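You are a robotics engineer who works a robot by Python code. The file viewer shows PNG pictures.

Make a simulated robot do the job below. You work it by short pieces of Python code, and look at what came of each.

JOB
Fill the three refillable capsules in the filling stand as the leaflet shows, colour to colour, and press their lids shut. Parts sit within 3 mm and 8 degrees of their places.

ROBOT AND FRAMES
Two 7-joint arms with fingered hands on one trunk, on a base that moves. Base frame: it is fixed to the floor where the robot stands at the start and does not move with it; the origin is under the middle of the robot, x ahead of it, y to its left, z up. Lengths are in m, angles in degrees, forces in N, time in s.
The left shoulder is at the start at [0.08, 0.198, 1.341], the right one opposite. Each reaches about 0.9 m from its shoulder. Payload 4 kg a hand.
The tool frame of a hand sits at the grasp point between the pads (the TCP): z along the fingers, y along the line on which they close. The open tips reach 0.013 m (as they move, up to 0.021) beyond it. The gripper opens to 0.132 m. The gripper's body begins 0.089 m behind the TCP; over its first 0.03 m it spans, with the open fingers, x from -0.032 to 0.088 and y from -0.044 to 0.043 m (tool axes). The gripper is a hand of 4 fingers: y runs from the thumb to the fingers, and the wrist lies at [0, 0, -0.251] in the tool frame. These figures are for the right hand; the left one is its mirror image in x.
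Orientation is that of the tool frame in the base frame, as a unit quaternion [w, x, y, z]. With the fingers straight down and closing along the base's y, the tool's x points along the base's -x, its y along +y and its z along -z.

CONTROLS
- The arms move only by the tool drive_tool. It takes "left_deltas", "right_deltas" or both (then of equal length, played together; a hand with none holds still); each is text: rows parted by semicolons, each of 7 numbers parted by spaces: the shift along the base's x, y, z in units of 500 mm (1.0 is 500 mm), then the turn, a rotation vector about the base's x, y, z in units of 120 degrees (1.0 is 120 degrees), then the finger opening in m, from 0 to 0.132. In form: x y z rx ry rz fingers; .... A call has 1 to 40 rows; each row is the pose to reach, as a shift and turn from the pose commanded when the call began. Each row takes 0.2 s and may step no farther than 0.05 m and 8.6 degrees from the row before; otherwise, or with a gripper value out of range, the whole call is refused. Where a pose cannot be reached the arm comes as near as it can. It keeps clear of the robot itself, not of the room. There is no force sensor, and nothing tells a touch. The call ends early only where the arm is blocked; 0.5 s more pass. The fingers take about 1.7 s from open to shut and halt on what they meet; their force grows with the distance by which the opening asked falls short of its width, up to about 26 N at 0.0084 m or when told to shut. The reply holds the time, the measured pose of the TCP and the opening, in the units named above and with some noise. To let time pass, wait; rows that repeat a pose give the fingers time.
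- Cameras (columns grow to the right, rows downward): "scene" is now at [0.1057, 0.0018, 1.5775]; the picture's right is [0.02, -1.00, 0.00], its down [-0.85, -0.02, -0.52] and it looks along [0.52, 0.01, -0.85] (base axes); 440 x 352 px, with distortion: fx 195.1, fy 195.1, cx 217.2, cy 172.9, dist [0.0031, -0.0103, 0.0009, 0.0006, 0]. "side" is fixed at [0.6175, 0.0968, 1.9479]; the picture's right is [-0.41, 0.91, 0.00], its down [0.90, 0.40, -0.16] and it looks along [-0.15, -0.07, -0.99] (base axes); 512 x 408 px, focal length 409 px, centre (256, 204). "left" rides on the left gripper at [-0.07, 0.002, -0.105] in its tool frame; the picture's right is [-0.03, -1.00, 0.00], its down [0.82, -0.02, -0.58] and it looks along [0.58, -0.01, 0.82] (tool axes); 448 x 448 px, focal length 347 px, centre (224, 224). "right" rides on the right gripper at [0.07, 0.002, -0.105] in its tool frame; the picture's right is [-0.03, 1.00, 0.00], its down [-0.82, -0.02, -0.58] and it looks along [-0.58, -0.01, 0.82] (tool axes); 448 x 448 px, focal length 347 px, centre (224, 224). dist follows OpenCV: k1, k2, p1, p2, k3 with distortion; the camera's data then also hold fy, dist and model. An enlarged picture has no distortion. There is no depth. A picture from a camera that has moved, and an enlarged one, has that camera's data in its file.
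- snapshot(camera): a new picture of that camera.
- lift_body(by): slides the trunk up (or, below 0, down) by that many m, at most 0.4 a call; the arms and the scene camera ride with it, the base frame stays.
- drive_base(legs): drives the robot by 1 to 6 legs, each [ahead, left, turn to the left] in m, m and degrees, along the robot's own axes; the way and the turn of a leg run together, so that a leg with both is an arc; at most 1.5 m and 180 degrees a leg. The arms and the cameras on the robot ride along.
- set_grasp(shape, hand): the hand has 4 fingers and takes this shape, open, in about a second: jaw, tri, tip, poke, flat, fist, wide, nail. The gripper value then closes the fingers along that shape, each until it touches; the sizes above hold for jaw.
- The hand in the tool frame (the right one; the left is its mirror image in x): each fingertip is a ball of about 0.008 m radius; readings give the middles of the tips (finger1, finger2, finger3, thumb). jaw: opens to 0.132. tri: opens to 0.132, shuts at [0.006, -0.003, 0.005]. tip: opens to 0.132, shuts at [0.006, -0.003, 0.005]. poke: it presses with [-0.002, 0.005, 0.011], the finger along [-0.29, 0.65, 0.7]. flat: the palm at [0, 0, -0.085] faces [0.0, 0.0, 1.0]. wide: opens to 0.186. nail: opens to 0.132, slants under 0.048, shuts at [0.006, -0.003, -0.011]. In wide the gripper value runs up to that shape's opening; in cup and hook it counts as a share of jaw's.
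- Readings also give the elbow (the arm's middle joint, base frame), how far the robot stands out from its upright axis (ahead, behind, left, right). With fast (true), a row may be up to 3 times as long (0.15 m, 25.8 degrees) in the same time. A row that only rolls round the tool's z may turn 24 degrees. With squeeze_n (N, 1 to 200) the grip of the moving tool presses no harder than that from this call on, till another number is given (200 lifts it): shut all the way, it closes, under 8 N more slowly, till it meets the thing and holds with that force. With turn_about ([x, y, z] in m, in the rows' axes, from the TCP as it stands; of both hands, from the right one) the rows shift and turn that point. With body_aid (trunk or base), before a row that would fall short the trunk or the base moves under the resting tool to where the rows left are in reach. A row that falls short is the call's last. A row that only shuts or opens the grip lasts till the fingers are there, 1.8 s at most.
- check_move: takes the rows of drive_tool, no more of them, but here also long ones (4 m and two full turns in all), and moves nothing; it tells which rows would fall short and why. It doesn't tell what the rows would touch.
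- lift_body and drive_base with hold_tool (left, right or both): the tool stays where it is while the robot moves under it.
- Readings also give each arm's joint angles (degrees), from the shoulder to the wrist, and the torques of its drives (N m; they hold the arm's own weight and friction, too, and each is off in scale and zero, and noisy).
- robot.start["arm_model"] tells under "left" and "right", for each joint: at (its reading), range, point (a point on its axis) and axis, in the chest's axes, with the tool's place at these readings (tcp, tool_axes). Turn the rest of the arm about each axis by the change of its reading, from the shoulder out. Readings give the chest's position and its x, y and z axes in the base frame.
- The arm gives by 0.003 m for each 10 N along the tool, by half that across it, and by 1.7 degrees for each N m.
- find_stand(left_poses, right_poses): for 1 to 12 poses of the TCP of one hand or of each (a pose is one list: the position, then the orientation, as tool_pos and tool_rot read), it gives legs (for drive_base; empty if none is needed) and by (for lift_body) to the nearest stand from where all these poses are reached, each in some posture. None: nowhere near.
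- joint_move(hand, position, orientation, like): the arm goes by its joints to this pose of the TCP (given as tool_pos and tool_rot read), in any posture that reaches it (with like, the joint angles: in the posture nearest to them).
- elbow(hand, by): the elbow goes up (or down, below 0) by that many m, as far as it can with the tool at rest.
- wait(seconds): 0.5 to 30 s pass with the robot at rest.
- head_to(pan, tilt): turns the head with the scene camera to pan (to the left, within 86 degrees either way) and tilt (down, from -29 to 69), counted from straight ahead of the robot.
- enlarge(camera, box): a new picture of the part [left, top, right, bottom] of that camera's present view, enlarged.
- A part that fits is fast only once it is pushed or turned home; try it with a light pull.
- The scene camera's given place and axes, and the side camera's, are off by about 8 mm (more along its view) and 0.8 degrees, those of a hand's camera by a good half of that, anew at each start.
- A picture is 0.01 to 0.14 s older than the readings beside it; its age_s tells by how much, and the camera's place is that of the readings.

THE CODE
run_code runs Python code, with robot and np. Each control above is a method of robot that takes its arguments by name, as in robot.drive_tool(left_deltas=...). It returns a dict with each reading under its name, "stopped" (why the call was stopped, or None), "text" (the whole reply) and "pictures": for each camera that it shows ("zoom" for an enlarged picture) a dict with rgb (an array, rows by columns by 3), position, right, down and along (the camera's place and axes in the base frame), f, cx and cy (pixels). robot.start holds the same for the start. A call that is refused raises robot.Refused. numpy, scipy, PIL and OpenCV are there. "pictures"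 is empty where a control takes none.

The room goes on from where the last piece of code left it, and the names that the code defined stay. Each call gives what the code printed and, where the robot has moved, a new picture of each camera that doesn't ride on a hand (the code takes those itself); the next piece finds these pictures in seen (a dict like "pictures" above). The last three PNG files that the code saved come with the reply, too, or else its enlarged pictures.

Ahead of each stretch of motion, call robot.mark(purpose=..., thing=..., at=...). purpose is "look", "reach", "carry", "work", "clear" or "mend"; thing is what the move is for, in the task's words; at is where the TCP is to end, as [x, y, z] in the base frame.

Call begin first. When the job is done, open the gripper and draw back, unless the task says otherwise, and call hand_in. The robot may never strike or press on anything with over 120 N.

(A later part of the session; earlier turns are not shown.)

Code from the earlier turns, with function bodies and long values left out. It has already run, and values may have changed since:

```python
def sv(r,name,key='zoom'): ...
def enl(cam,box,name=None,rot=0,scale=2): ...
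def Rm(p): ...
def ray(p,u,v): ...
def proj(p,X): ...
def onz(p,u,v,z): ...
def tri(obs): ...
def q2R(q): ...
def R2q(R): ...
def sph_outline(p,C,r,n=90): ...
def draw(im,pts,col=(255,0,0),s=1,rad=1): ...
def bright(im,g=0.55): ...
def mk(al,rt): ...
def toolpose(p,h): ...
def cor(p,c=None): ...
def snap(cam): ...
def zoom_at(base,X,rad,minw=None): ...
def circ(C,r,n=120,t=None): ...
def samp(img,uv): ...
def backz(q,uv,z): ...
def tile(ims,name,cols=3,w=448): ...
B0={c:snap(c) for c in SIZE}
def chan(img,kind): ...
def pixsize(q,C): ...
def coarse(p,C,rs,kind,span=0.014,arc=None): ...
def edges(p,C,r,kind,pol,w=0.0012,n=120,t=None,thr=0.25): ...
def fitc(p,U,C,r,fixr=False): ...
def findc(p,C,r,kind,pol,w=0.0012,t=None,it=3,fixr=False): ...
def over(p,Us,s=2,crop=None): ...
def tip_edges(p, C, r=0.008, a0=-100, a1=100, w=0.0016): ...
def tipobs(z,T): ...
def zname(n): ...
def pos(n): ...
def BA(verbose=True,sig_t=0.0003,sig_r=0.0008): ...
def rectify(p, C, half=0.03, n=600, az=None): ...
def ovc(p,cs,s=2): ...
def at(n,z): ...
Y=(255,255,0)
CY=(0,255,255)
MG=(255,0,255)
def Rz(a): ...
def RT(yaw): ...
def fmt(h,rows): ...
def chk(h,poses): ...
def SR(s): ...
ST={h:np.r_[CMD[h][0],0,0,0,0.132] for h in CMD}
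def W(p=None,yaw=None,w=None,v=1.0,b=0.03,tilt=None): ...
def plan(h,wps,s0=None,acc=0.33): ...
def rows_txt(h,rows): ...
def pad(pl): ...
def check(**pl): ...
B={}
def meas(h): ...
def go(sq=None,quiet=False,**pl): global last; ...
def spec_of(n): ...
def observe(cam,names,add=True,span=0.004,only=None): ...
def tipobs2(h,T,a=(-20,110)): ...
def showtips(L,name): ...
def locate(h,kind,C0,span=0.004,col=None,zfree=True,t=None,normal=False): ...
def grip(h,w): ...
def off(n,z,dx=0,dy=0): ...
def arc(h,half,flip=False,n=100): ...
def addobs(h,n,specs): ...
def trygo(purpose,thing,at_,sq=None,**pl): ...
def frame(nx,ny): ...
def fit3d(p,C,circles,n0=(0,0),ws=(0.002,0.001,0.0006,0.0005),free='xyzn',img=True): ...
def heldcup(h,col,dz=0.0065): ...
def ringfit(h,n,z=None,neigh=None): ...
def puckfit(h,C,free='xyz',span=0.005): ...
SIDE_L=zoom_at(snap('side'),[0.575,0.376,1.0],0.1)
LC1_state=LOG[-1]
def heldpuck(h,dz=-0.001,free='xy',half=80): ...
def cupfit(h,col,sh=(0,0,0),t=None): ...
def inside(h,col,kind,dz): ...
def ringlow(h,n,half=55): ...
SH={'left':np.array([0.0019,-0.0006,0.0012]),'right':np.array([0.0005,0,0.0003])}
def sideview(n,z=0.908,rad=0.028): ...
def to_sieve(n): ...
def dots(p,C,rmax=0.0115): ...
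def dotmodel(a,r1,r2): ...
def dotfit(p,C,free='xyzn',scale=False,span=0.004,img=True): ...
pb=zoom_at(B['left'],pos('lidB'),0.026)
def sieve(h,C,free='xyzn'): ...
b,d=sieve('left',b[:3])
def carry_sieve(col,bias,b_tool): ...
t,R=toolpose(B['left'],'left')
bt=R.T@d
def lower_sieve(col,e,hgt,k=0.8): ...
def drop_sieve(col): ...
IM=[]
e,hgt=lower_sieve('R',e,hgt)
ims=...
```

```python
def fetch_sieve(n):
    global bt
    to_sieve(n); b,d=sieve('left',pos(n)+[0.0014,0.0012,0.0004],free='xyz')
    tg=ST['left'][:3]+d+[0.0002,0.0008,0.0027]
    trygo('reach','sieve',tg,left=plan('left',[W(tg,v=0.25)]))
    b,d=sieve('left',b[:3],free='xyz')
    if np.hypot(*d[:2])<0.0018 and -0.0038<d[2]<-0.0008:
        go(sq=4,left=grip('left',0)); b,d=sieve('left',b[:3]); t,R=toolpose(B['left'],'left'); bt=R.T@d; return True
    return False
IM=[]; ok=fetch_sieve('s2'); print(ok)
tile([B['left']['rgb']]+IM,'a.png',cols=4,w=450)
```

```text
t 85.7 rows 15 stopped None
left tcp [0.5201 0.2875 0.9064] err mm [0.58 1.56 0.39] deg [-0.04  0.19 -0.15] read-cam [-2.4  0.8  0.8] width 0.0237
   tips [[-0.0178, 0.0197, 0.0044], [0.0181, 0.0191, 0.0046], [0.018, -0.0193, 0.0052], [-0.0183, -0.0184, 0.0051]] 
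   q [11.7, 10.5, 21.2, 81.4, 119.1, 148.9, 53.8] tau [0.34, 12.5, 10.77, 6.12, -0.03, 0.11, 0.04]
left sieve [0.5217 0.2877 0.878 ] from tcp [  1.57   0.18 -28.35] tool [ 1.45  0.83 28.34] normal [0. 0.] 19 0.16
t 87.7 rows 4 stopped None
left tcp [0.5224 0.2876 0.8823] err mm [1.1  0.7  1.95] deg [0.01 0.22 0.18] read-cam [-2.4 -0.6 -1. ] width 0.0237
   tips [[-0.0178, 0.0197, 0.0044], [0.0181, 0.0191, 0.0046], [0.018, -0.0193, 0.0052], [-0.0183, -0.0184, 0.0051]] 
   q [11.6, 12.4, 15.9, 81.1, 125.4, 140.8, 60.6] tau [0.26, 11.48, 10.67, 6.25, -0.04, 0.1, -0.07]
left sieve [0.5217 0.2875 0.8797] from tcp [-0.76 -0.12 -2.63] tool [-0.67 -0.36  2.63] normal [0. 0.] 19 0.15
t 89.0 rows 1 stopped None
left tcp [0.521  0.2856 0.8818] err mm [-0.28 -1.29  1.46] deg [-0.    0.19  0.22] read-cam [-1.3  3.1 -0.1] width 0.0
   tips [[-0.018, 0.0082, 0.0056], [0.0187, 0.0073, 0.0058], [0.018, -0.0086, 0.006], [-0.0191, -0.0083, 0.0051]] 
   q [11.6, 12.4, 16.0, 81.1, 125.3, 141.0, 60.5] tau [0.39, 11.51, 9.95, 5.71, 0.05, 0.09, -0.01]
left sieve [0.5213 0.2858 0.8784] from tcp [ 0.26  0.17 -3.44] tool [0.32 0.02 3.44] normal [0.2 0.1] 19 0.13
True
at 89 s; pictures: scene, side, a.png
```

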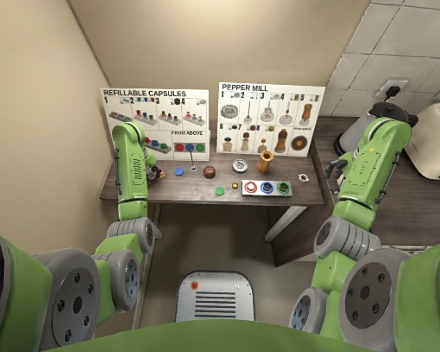

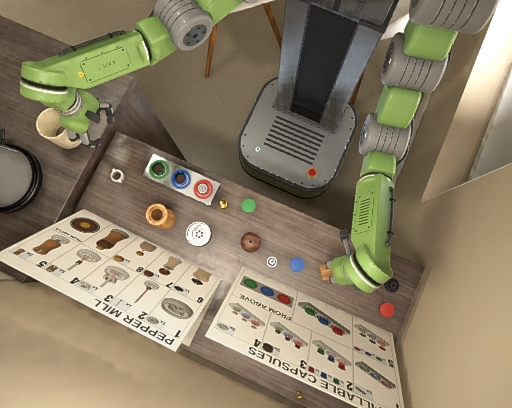

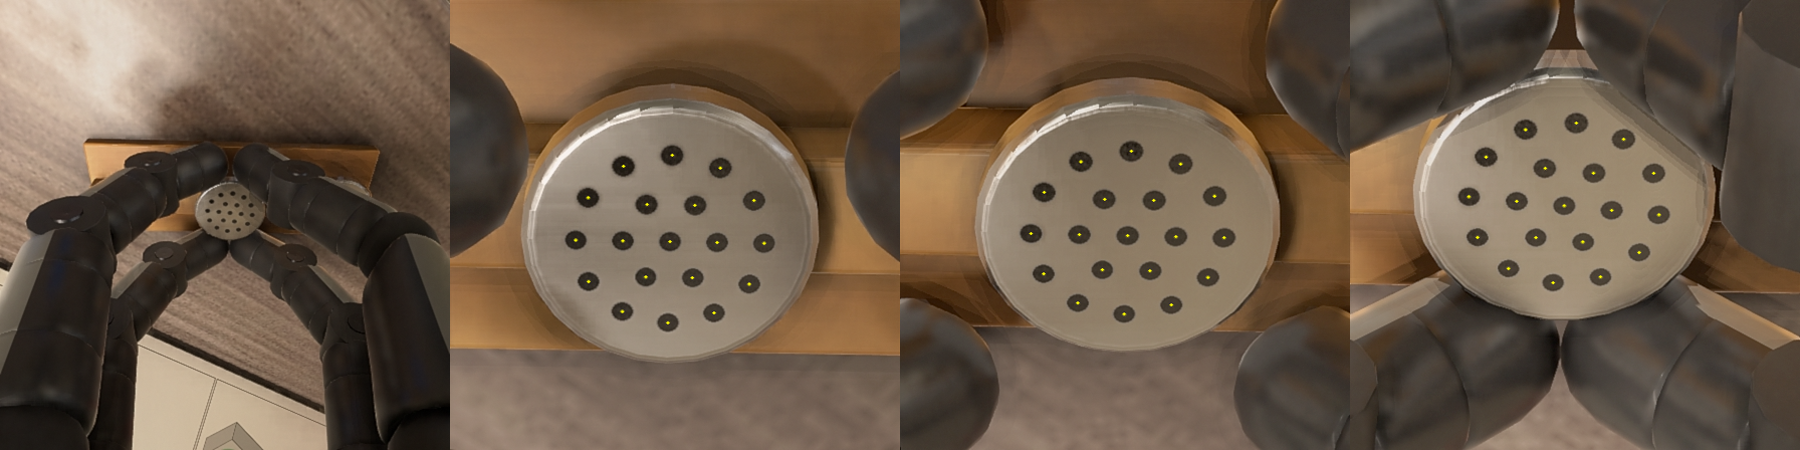

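```python
def lower_sieve(col,e,hgt,k=0.9):
    n='ring'+col; tg=ST['left'][:3]+[k*e[0],k*e[1],-(hgt-0.0151)]
    trygo('carry','sieve',tg,left=plan('left',[W(tg,v=0.08)]))
    t,R=toolpose(B['left'],'left'); b,d=sieve('left',t+R@bt); Xg=ringlow('left',n); e=Xg-b[:3]; hgt=t[2]-Xg[2]-0.0149; print('ring-sieve',e*1000,'tcp over rim',hgt*1000)
    return e,hgt,b
IM=[]; e,hgt=carry_sieve('B',(0.0019,-0.0014),bt); ims=[sideview('ringB')]
if np.hypot(*e[:2])<0.003:
    e,hgt,b=lower_sieve('B',e,hgt); ims+=[sideview('ringB')]
    if np.hypot(*e[:2])<0.0011 and np.hypot(*b[3:5])<0.06:
        drop_sieve('B'); ims+=[B['left']['rgb']]
tile(ims+IM,'a.png',cols=5,w=360)
```

```text
t 93.8 rows 18 stopped None
left tcp [ 0.4811 -0.1957  0.9207] err mm [0.6  2.51 1.18] deg [-0.1   0.22 -0.11] read-cam [ 0.2 -1.9 -0.5] width 0.0
   tips [[-0.0175, 0.0066, 0.0057], [0.0178, 0.006, 0.0051], [0.0178, -0.0065, 0.0054], [-0.0191, -0.0074, 0.0048]] 
   q [-44.5, 40.4, 4.6, 57.9, 133.9, 128.9, 68.2] tau [0.7, 16.43, 11.94, 6.54, 0.0, 0.18, 0.02]
left sieve [ 0.4817 -0.1957  0.9178] from tcp [ 0.56  0.02 -2.83] tool [ 0.53 -0.21  2.83] normal [0.4 0.3] 19 0.12
left ringB [ 0.4798 -0.1964  0.8872] vs map [0.86 0.57 0.7 ] [(97, 0.0), (40, 0.0)]
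ring-sieve [ -1.9076  -0.6883 -30.6124] tcp over rim 18.54640400991783
t 94.4 rows 2 stopped None
left tcp [ 0.4798 -0.1976  0.919 ] err mm [0.95 1.26 2.92] deg [-0.09  0.23 -0.01] read-cam [-2.1 -0.6 -0.1] width 0.0
   tips [[-0.0175, 0.0066, 0.0057], [0.0178, 0.006, 0.0051], [0.0178, -0.0065, 0.0054], [-0.0191, -0.0074, 0.0048]] 
   q [-44.7, 40.1, 4.5, 58.1, 134.1, 128.5, 68.7] tau [-0.24, 16.45, 11.77, 6.33, 0.08, 0.11, -0.07]
left sieve [ 0.4803 -0.1976  0.9161] from tcp [ 0.55  0.02 -2.83] tool [ 0.52 -0.21  2.83] normal [0.4 0.3] 19 0.13
left ringB [ 0.4811 -0.1973  0.8884] vs map [ 2.22 -0.32  1.87] [(100, -0.0)]
ring-sieve [  0.8265   0.294  -27.738 ] tcp over rim 15.669057441337422
t 95.4 rows 1 stopped None
left tcp [ 0.4798 -0.1975  0.9189] err mm [1.03 1.34 2.81] deg [-0.1   0.24 -0.02] read-cam [-2.  -0.5  0. ] width 0.0214
   tips [[-0.0183, 0.0195, 0.0056], [0.0173, 0.0188, 0.0049], [0.018, -0.0184, 0.0052], [-0.0187, -0.0192, 0.0068]] 
   q [-44.7, 40.1, 4.5, 58.1, 134.1, 128.5, 68.7] tau [-0.05, 16.73, 11.71, 6.13, 0.04, 0.06, 0.01]
left cup B [ 0.4818 -0.1969  0.9033] vs map [2.9  0.03 2.1 ] [(83, -0.04), (94, 0.03)]
left sieve [ 0.4815 -0.1963  0.8997] from tcp [  1.68   1.19 -19.17] tool [ 1.24 -1.75 19.16] normal [ 0.1 -0.2] 19 0.14
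sieve from rim [-0.3014  0.607  -3.6072]
at 95 s; pictures: scene, side, a.png
```

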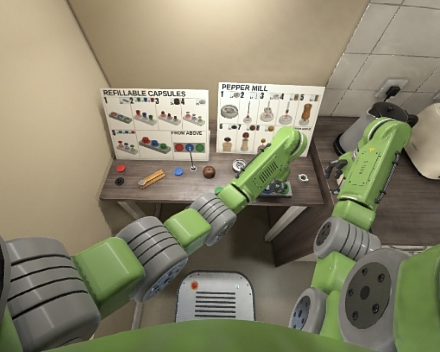

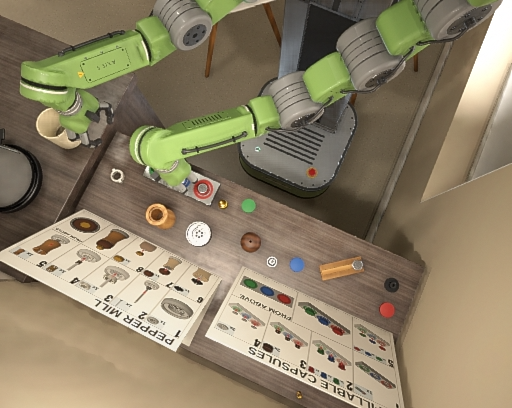

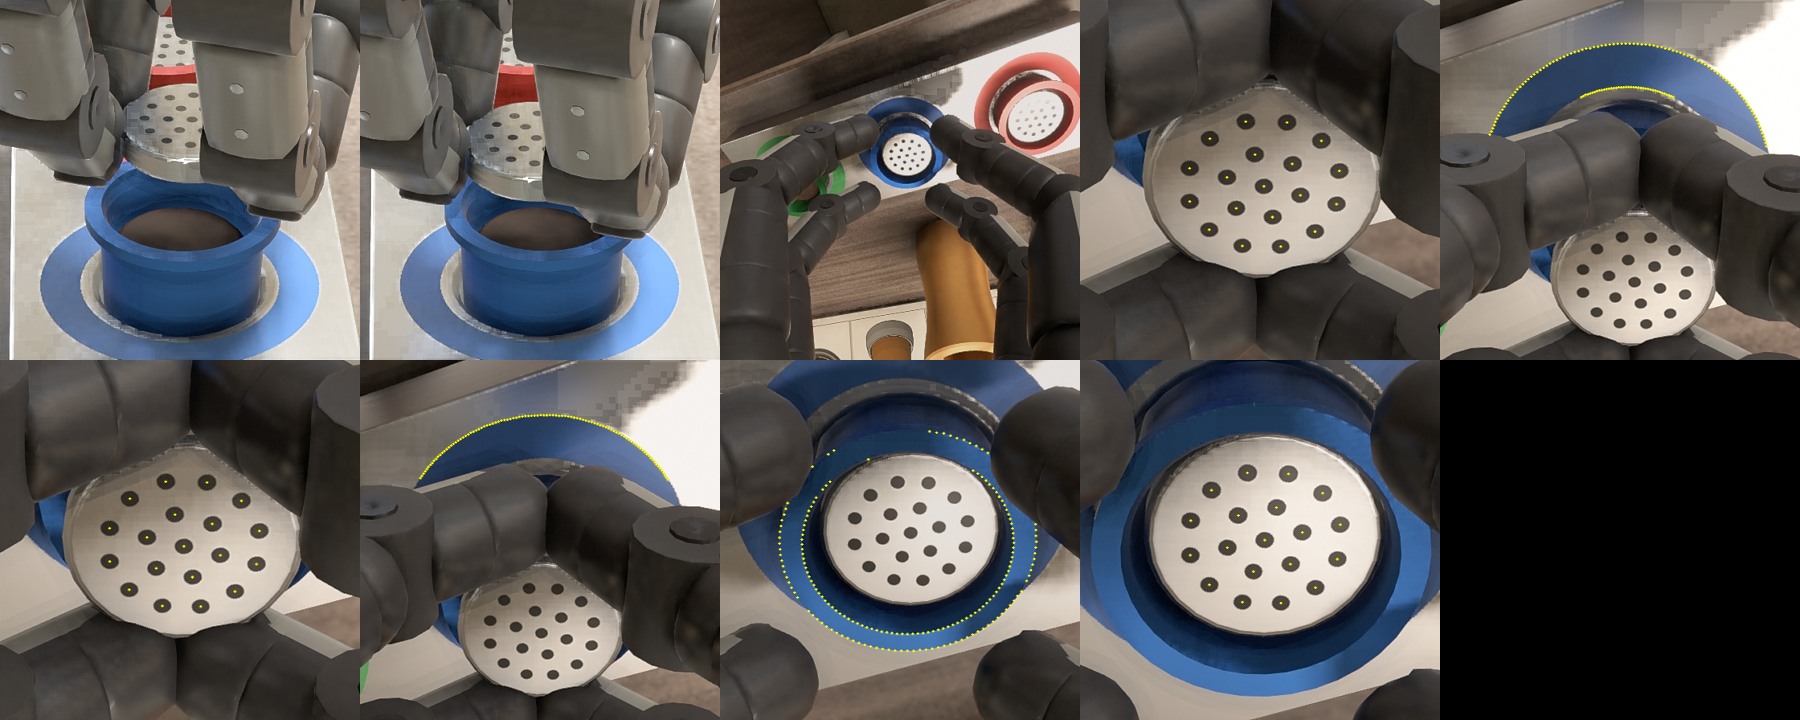

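```python
IM=[]; ok=fetch_sieve('s3'); print(ok)
LC3=dict(B['left'])
tile([B['left']['rgb']]+IM,'a.png',cols=4,w=450)
tg=off('ringG',0.9195,0.0015,-0.001)
p=plan('left',[W(np.r_[ST['left'][:2],0.935],b=0.025,v=0.5),W([0.483,0.15,0.945],yaw=198,b=0.07),W(np.r_[tg[:2],0.942],yaw=160,b=0.02),W(tg,v=0.2),W(tg+[0,0,-0.006],v=0.2)])
print(robot.check_move(left_deltas=rows_txt('left',p))['text'])
```

```text
t 100.0 rows 18 stopped None
left tcp [0.498  0.319  0.9067] err mm [2.2  0.95 0.71] deg [-0.21  0.14 -0.21] read-cam [-3.   0.8 -0.9] width 0.0214
   tips [[-0.0183, 0.0195, 0.0056], [0.0173, 0.0188, 0.0049], [0.018, -0.0184, 0.0052], [-0.0187, -0.0192, 0.0068]] 
   q [16.5, 6.7, 24.4, 82.5, 118.2, 150.1, 48.0] tau [0.02, 11.08, 10.51, 6.09, 0.11, 0.08, 0.07]
left sieve [0.4977 0.319  0.8788] from tcp [ -0.3    0.09 -27.94] tool [-0.08 -0.3  27.94] normal [0. 0.] 19 0.15
t 101.0 rows 3 stopped None
left tcp [0.4948 0.3189 0.8816] err mm [-0.86 -0.04  0.86] deg [-0.17  0.15 -0.17] read-cam [-0.7  0.5 -0.5] width 0.0214
   tips [[-0.0183, 0.0195, 0.0056], [0.0173, 0.0188, 0.0049], [0.018, -0.0184, 0.0052], [-0.0187, -0.0192, 0.0068]] 
   q [16.6, 7.8, 19.3, 83.3, 124.0, 142.8, 53.7] tau [0.57, 10.42, 10.35, 6.66, 0.11, 0.03, 0.03]
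left sieve [0.4962 0.3186 0.8784] from tcp [ 1.44 -0.3  -3.21] tool [1.   1.09 3.21] normal [0. 0.] 19 0.14
t 102.3 rows 1 stopped None
left tcp [0.4948 0.3188 0.8822] err mm [-0.83 -0.1   1.44] deg [-0.15  0.08 -0.17] read-cam [-1.1  0.9 -0.8] width 0.0002
   tips [[-0.0174, 0.0085, 0.0052], [0.0182, 0.0076, 0.0055], [0.0181, -0.0066, 0.0067], [-0.0189, -0.0062, 0.006]] 
   q [16.6, 7.8, 19.3, 83.3, 124.0, 142.9, 53.7] tau [-0.05, 10.66, 9.87, 5.69, 0.01, 0.13, -0.06]
left sieve [0.4953 0.3187 0.8785] from tcp [ 0.5  -0.09 -3.69] tool [0.35 0.36 3.69] normal [-0. -0.] 19 0.14
True
every row is in reach
left fingertips at the last pose, as now bent (base frame): [[0.46, -0.264, 0.908], [0.494, -0.275, 0.908], [0.499, -0.262, 0.908], [0.463, -0.25, 0.908]]
at 102 s; pictures: scene, side, a.png
```

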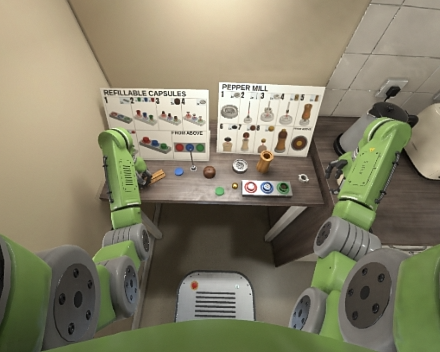

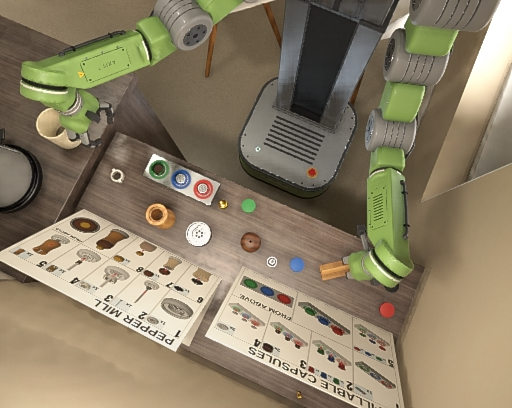

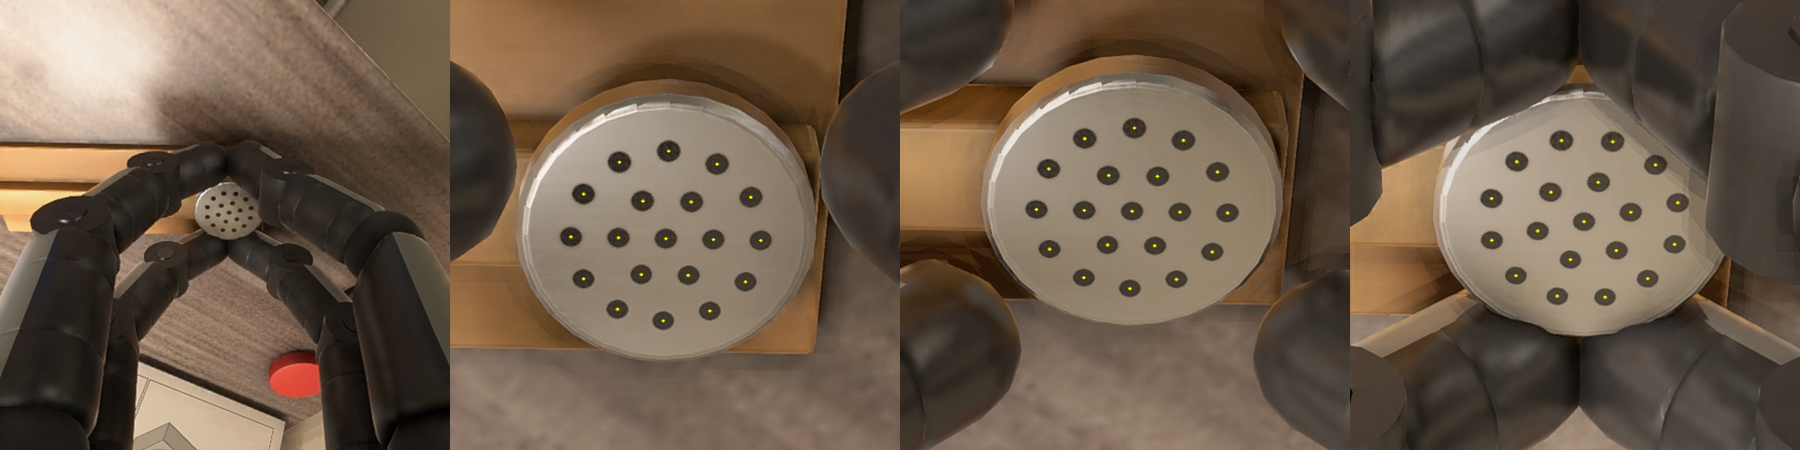

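```python
LC3z=zoom_at(B['left'],[0.585,0.45,0.87],0.06); LC3r=zoom_at(B['left'],pos('lidR'),0.026)
IM=[]; e,hgt=carry_sieve('G',(0.0014,-0.0014),bt); ims=[sideview('ringG')]
if np.hypot(*e[:2])<0.003:
    e,hgt,b=lower_sieve('G',e,hgt,k=0.7); ims+=[sideview('ringG')]
    if np.hypot(*e[:2])<0.0011 and np.hypot(*b[3:5])<0.06:
        drop_sieve('G'); ims+=[B['left']['rgb']]
tile(ims+IM,'a.png',cols=5,w=360)
tile([bright(LC3z['rgb'],0.7),bright(LC3r['rgb'],0.7)],'b.png',cols=2,w=896)
```

```text
t 107.8 rows 21 stopped None
left tcp [ 0.4794 -0.2632  0.9193] err mm [-0.66  0.42 -0.19] deg [ 0.23  0.18 -0.2 ] read-cam [-1.4  0.3  1.7] width 0.0002
   tips [[-0.018, 0.0078, 0.0053], [0.0176, 0.0057, 0.0055], [0.0182, -0.0066, 0.0058], [-0.0191, -0.0041, 0.005]] 
   q [-49.2, 59.1, -6.1, 38.1, 143.9, 111.0, 82.9] tau [0.55, 18.63, 12.15, 6.4, 0.03, 0.16, 0.02]
left sieve [ 0.4797 -0.2639  0.9162] from tcp [ 0.31 -0.71 -3.13] tool [0.55 0.57 3.13] normal [ 0.3 -1.6] 19 0.14
left ringG [ 0.4811 -0.2632  0.8871] vs map [ 2.31 -0.55  0.59] [(86, 0.0), (30, 0.0)]
ring-sieve [  1.4623   0.6811 -29.0521] tcp over rim 17.284088521279962
t 108.3 rows 1 stopped None
left tcp [ 0.4811 -0.2626  0.9175] err mm [0.05 0.56 0.19] deg [ 0.11  0.22 -0.18] read-cam [-1.1 -0.7  1. ] width 0.0002
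   tips [[-0.018, 0.0078, 0.0053], [0.0176, 0.0057, 0.0055], [0.0182, -0.0066, 0.0058], [-0.0191, -0.0041, 0.005]] 
   q [-49.1, 59.8, -6.6, 37.2, 144.4, 109.9, 83.4] tau [0.2, 18.92, 12.04, 5.85, 0.13, 0.1, -0.03]
left sieve [ 0.4814 -0.2633  0.9144] from tcp [ 0.3  -0.71 -3.11] tool [0.54 0.56 3.11] normal [ 0.3 -1.5] 19 0.14
left ringG [ 0.4808 -0.2633  0.8869] vs map [ 1.93 -0.58  0.36] [(100, -0.0)]
ring-sieve [ -0.6406   0.0329 -27.4878] tcp over rim 15.702236054594668
t 109.3 rows 1 stopped None
left tcp [ 0.4809 -0.2625  0.9174] err mm [-0.18  0.66  0.07] deg [ 0.12  0.23 -0.19] read-cam [-1.2 -0.7  0.9] width 0.0232
   tips [[-0.0184, 0.0188, 0.005], [0.0185, 0.0196, 0.0049], [0.0181, -0.0199, 0.0046], [-0.0186, -0.0191, 0.0047]] 
   q [-49.1, 59.7, -6.6, 37.3, 144.4, 110.0, 83.3] tau [0.02, 18.62, 11.72, 6.31, 0.03, 0.1, 0.01]
left cup G [ 0.4813 -0.2631  0.902 ] vs map [ 2.43 -0.36  0.77] [(87, -0.05), (110, 0.03)]
left sieve [ 0.4819 -0.2623  0.8983] from tcp [  0.98   0.22 -19.07] tool [ 0.93 -0.54 19.06] normal [ 0.2 -0.1] 19 0.13
sieve from rim [ 0.5966  0.7812 -3.6563]
at 109 s; pictures: scene, side, a.png, b.png
```

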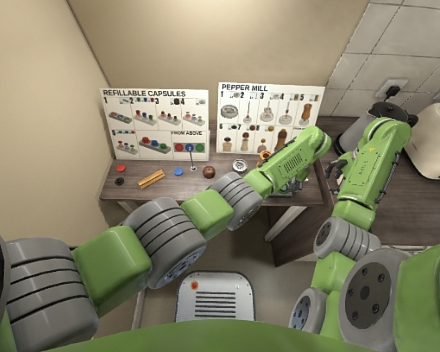

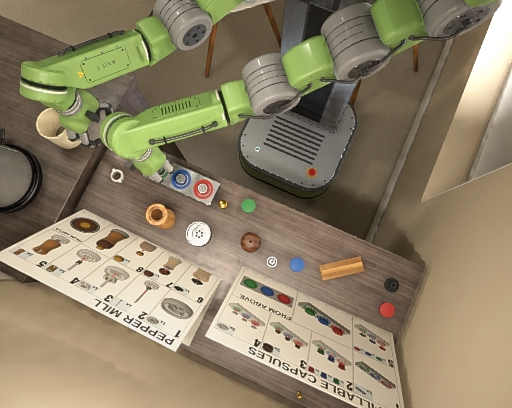

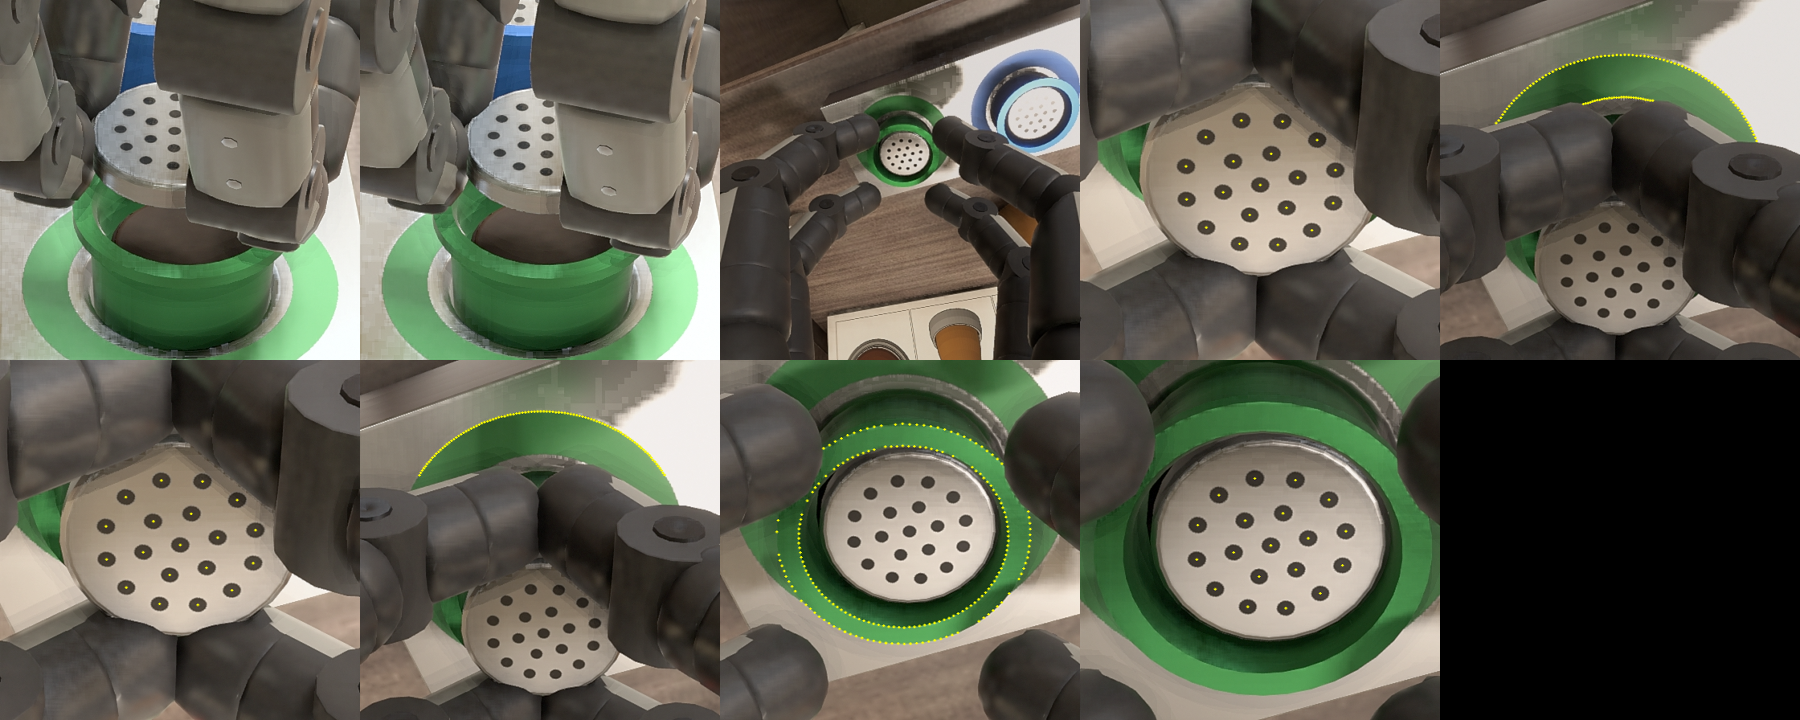

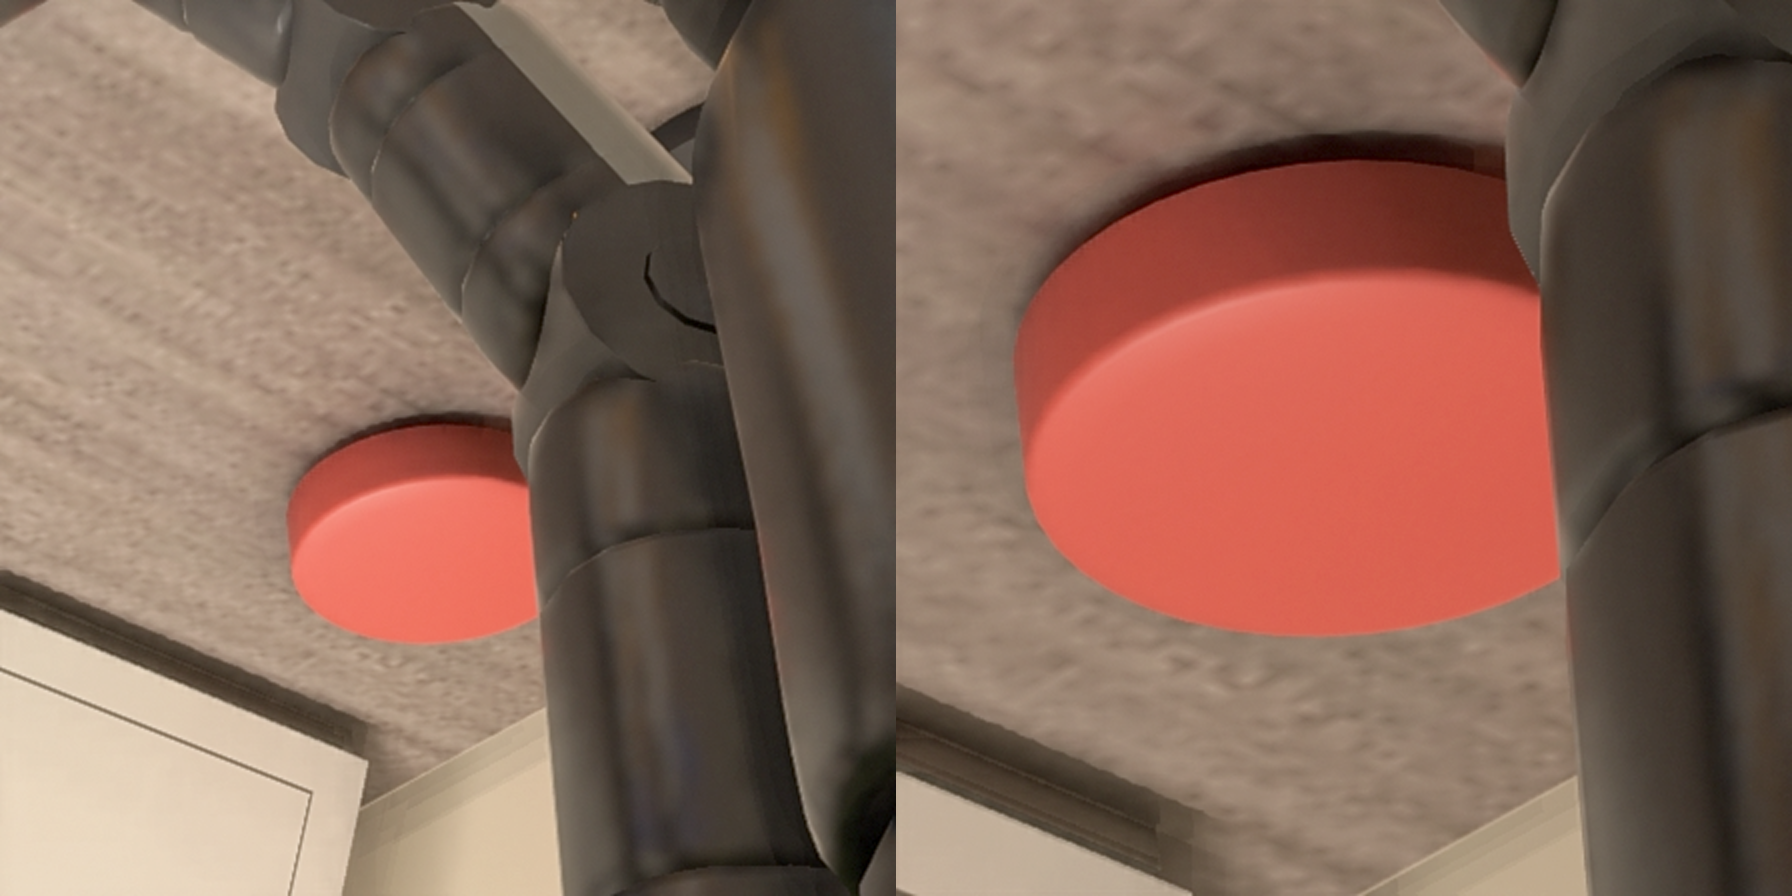

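```python
def toolray(h,u,v):
    p=B[h]; q=cor(p); t,R=toolpose(p,h); return R.T@(q['position']-t),R.T@ray(q,u,v)
def onx(h,u,v,x):
    o,d=toolray(h,u,v); return np.round((o+d*(x-o[0])/d[0])*1000,1)
print('w=.042 DIP near',onx('left',178/2,325/2,-0.027),'PIP near',onx('left',10/2,445/2,-0.0285),'far DIP',onx('left',222/2,512/2,0.009),'far PIP R',onx('left',795/2,660/2,0.0075))
k=448/800
print('w=.026 DIP near',onx('left',200*k,287*k,-0.027),'PIP near',onx('left',40*k,388*k,-0.0285),'PIP face edge',onx('left',125*k,385*k,-0.0285))
k=448/600
print('w=0 PIP near',onx('left',88*k,286*k,-0.0285),'outer edge',onx('left',40*k,292*k,-0.0285))
# corner, from LC3z (shown at 2x)
q=cor(LC3z)
print('counter edge',onz(q,362/2,808/2,0.8605),onz(q,546/2,710/2,0.8605))
print('leaflet foot',onz(q,2/2,572/2,0.8605),onz(q,358/2,722/2,0.8605),'front lower edge',onz(q,2/2,612/2,0.8635),onz(q,368/2,762/2,0.8635))
IM=[]
a,info=fit3d(LC3r,pos('lidR'),[(0.0185,0,'R',1,None)],free='xyz'); print('lidR',a,info)
ims=[ovc(LC3r,[(a[:3],0.0185,Y),(a[:3]-[0,0,0.006],0.0189,CY),(a[:3]-[0,0,0.009],0.015,MG)]),ovc(pb,[(pos('lidB')+[0.0014,0.0013,0],0.0185,Y),(pos('lidB')+[0.0014,0.0013,-0.006],0.0189,CY)])]
B['scene']=snap('scene'); B['side']=snap('side')
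ims+=[bright(zoom_at(B['scene'],[0.5,0.48,0.86],0.12)['rgb'],0.7),bright(zoom_at(B['side'],[0.52,0.47,0.86],0.1)['rgb'],0.7)]
tile(ims,'a.png',cols=2,w=880)
```

```text
w=.042 DIP near [-27.   42.2 -13.6] PIP near [-28.5  49.  -47. ] far DIP [  9.   41.7 -13.4] far PIP R [  7.5 -47.1 -44.5]
w=.026 DIP near [-27.   35.9 -12.1] PIP near [-28.5  46.4 -44.9] PIP face edge [-28.5  36.5 -43.8]
w=0 PIP near [-28.5  37.7 -43.1] outer edge [-28.5  44.7 -45.1]
counter edge [0.6355 0.4831 0.8605] [0.5965 0.4838 0.8605]
leaflet foot [0.6171 0.3983 0.8605] [0.6163 0.4642 0.8605] front lower edge [0.6208 0.4012 0.8635] [0.6199 0.4691 0.8635]
lidR [ 0.5669  0.4296  0.8714  0.     -0.    ] [(77, 0.0)]
at 109 s; pictures: a.png
```

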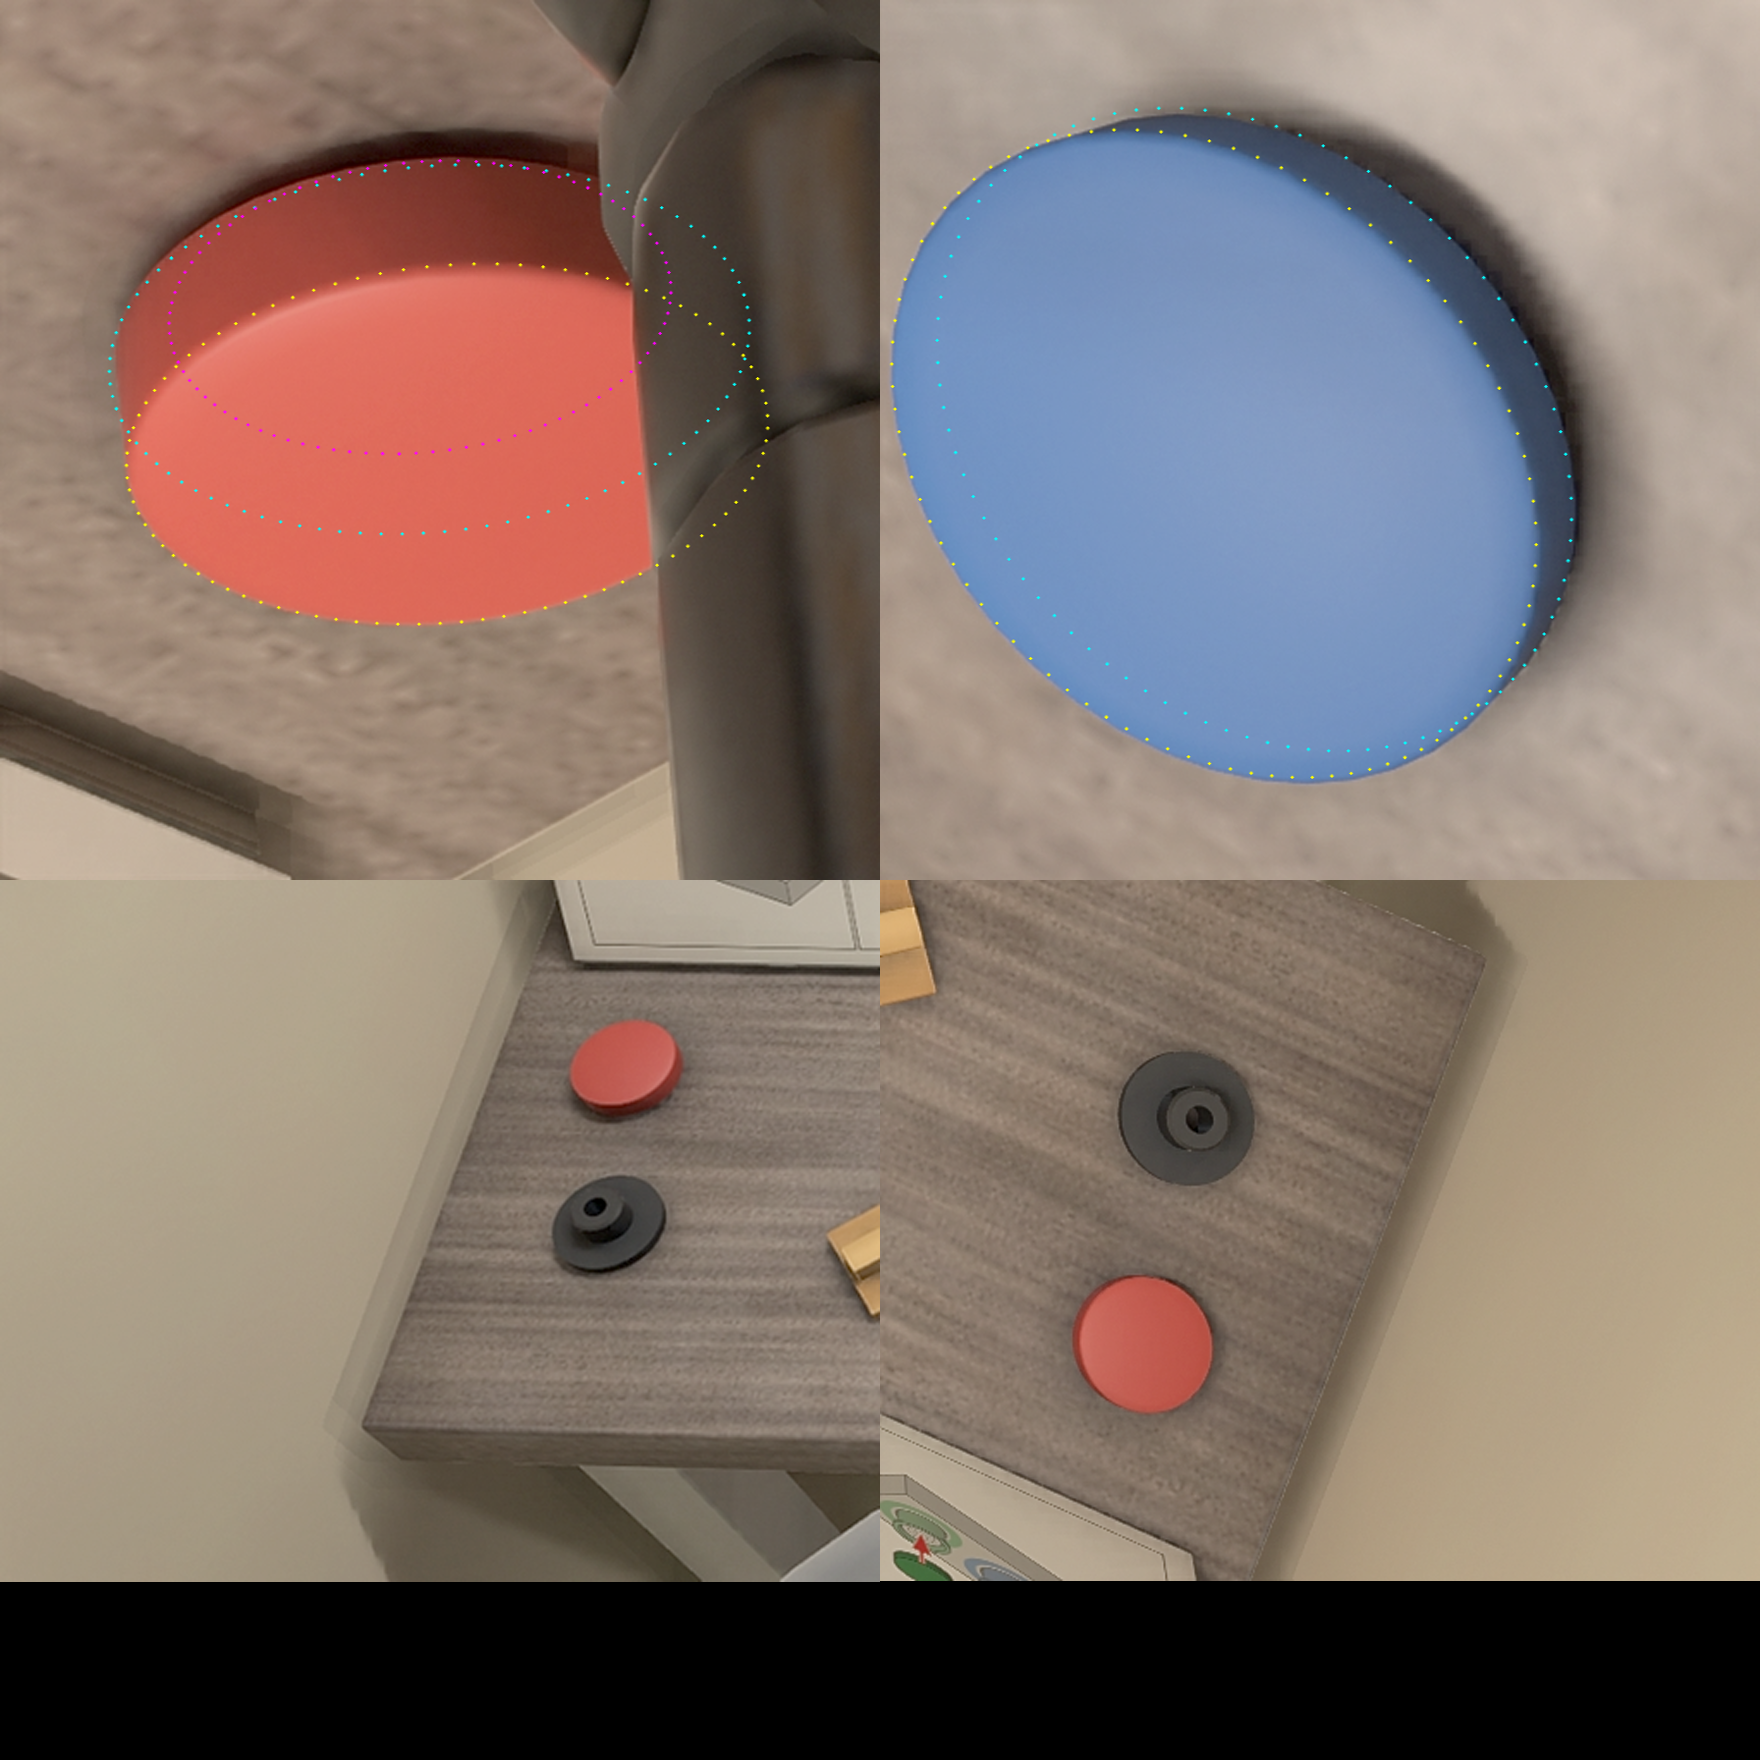

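```python
def ony(q,u,v,y):
    d=ray(q,u,v); return q['position']+d*(y-q['position'][1])/d[1]
S0=cor(B0['side']); t0r=toolpose(B0['right'],'right')[0]
f=lambda u,v:(160+(u/2)/(512/85),80+(v/2)/(408/68))
for nm,uv,dy in [('box top outer +y',(245,422),0.006),('box top outer -y',(180,392),-0.006),('box bottom outer +y',(275,480),0.006),('box top inner',(292,322),0.006)]:
    print(nm,np.round((ony(S0,*f(*uv),t0r[1]+dy)-t0r)*1000))
q=cor(SIDE_L); k=512/800; tl=LC1_state[2]
for nm,uv in [('housing',(776,410)),('housing2',(760,470)),('cable',(730,170)),('box',(400,487))]:
    print(nm,[np.round((onz(q,uv[0]*k,uv[1]*k,z)-tl)*1000).tolist() for z in ([1.14,1.17,1.2] if nm!='box' else [1.03,1.05,1.07])])
pz=zoom_at(B['side'],[0.2,0.49,0.0],0.2); tile([bright(pz['rgb'],0.6)],'a.png',cols=1,w=1024)
for yy in (0.49,0.5): print(yy,proj(cor(pz),np.array([[x,yy,0] for x in(0.05,0.2,0.35)]))*2)
```

```text
box top outer +y [ 52.   6. 136.]
box top outer -y [ 53.  -6. 139.]
box bottom outer +y [ 52.   6. 108.]
box top inner [ 33.   6. 138.]
housing [[-12.0, 57.0, 230.0], [-10.0, 44.0, 260.0], [-8.0, 32.0, 290.0]]
housing2 [[4.0, 58.0, 230.0], [5.0, 46.0, 260.0], [7.0, 33.0, 290.0]]
cable [[-66.0, 24.0, 230.0], [-62.0, 12.0, 260.0], [-58.0, 1.0, 290.0]]
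box [[49.0, 8.0, 120.0], [49.0, 1.0, 140.0], [48.0, -5.0, 160.0]]
0.49 [[625.9703 141.4009]
 [514.1213 415.0154]
 [399.7837 694.7178]]
0.5 [[644.7498 149.5136]
 [533.0654 423.3205]
 [418.895  703.222 ]]
at 109 s; pictures: a.png
```

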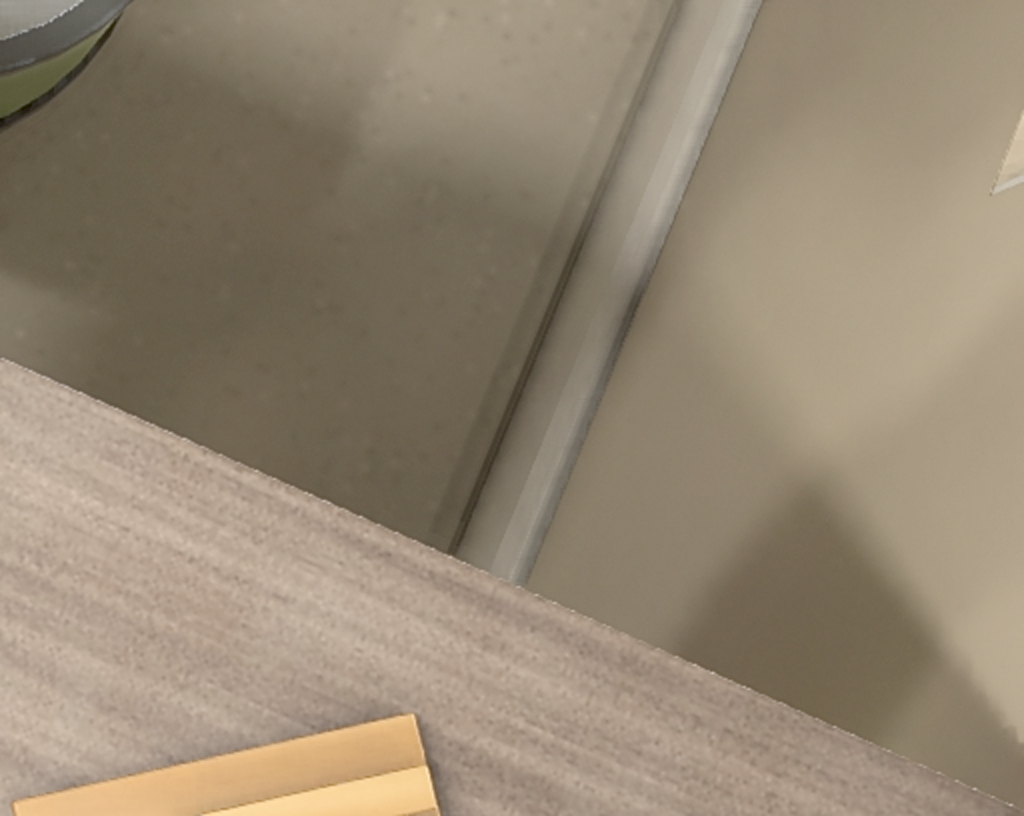

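```python
tl=off('lidB',0.902,0.001,0.0)
pl_=plan('left',[W(np.r_[ST['left'][:2],0.945],b=0.02,v=0.6),W([0.478,0.13,0.95],yaw=140,b=0.05),W([0.515,0.19,0.945],yaw=135,w=0.034,b=0.025),W(np.r_[tl[:2],0.94],b=0.015,v=0.7),W(tl,v=0.3)])
tr_=off('lidG',0.902,0.001,0.0)
pr_=plan('right',[W([0.465,-0.2,0.965],b=0.08),W(np.r_[tr_[:2],0.94],w=0.034,b=0.025),W(tr_,v=0.3)])
pr_=np.vstack([np.tile(ST['right'],(5,1)),pr_]); print(len(pl_),len(pr_))
pp=pad(dict(left=pl_,right=pr_)); print(np.linalg.norm(pp['left'][:,:2]-pp['right'][:,:2],axis=1))
trygo('reach','blue lid (left hand) and green lid (right hand)',off('lidB',0.874),left=pl_,right=pr_)
def lidfit(h,col,C,free='xyz',t=None,r=0.0187):
    p=zoom_at(B[h],C,0.027); a,info=fit3d(p,C,[(r,0,col,1,t)],free=free,ws=(0.003,0.0015,0.001,0.0006)); tt,R=toolpose(p,h)
    print(h,'lid',col,a[:3],'from tcp',np.round((a[:3]-tt)*1000,2),'n',np.round(np.degrees(a[3:]),1),info); return a,a[:3]-tt
IM=[]; al,dl=lidfit('left','B',pos('lidB')+[0.001,0.001,0]); ar,dr=lidfit('right','G',pos('lidG'))
tile([B['left']['rgb'],B['right']['rgb']]+IM,'a.png',cols=2,w=700)
```

```text
18 20
[0.1582 0.167  0.2012 0.2408 0.2805 0.3118 0.3305 0.3364 0.3368 0.3372 0.3377 0.3378 0.3352 0.3119 0.273  0.2364 0.2089 0.2015 0.2015 0.2015]
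t 114.4 rows 20 stopped None
left tcp [0.5593 0.1757 0.9019] err mm [ 0.31  0.27 -0.1 ] deg [ 0.14  0.2  -0.06] read-cam [-0.9  0.6  1.1] width 0.0339
   tips [[-0.0183, 0.0254, 0.0057], [0.0181, 0.0252, 0.0048], [0.0179, -0.0248, 0.0049], [-0.0183, -0.0248, 0.0046]] 
   q [-2.7, 12.8, 28.5, 66.6, 127.2, 138.2, -5.1] tau [-0.22, 12.82, 11.45, 6.03, -0.05, 0.07, 0.01]
right tcp [ 0.4679 -0.0053  0.9025] err mm [-1.17 -0.34  0.5 ] deg [-0.16  0.17 -0.21] read-cam [-0.4  0.3  2.3] width 0.034
   tips [[0.0184, 0.0252, 0.0044], [-0.0179, 0.0241, 0.0051], [-0.018, -0.0251, 0.0063], [0.0186, -0.0263, 0.0054]] 
   q [-26.5, -6.4, 53.0, 59.8, 129.5, 135.3, -23.9] tau [0.59, 12.23, 11.18, 6.13, -0.06, -0.03, 0.11]
left lid B [0.5597 0.1757 0.868 ] from tcp [  0.36   0.01 -33.86] n [ 0. -0.] [(100, 0.0)]
right lid G [ 0.4688 -0.0048  0.8689] from tcp [  0.89   0.54 -33.63] n [0. 0.] [(118, 0.0)]
at 114 s; pictures: scene, side, a.png
```

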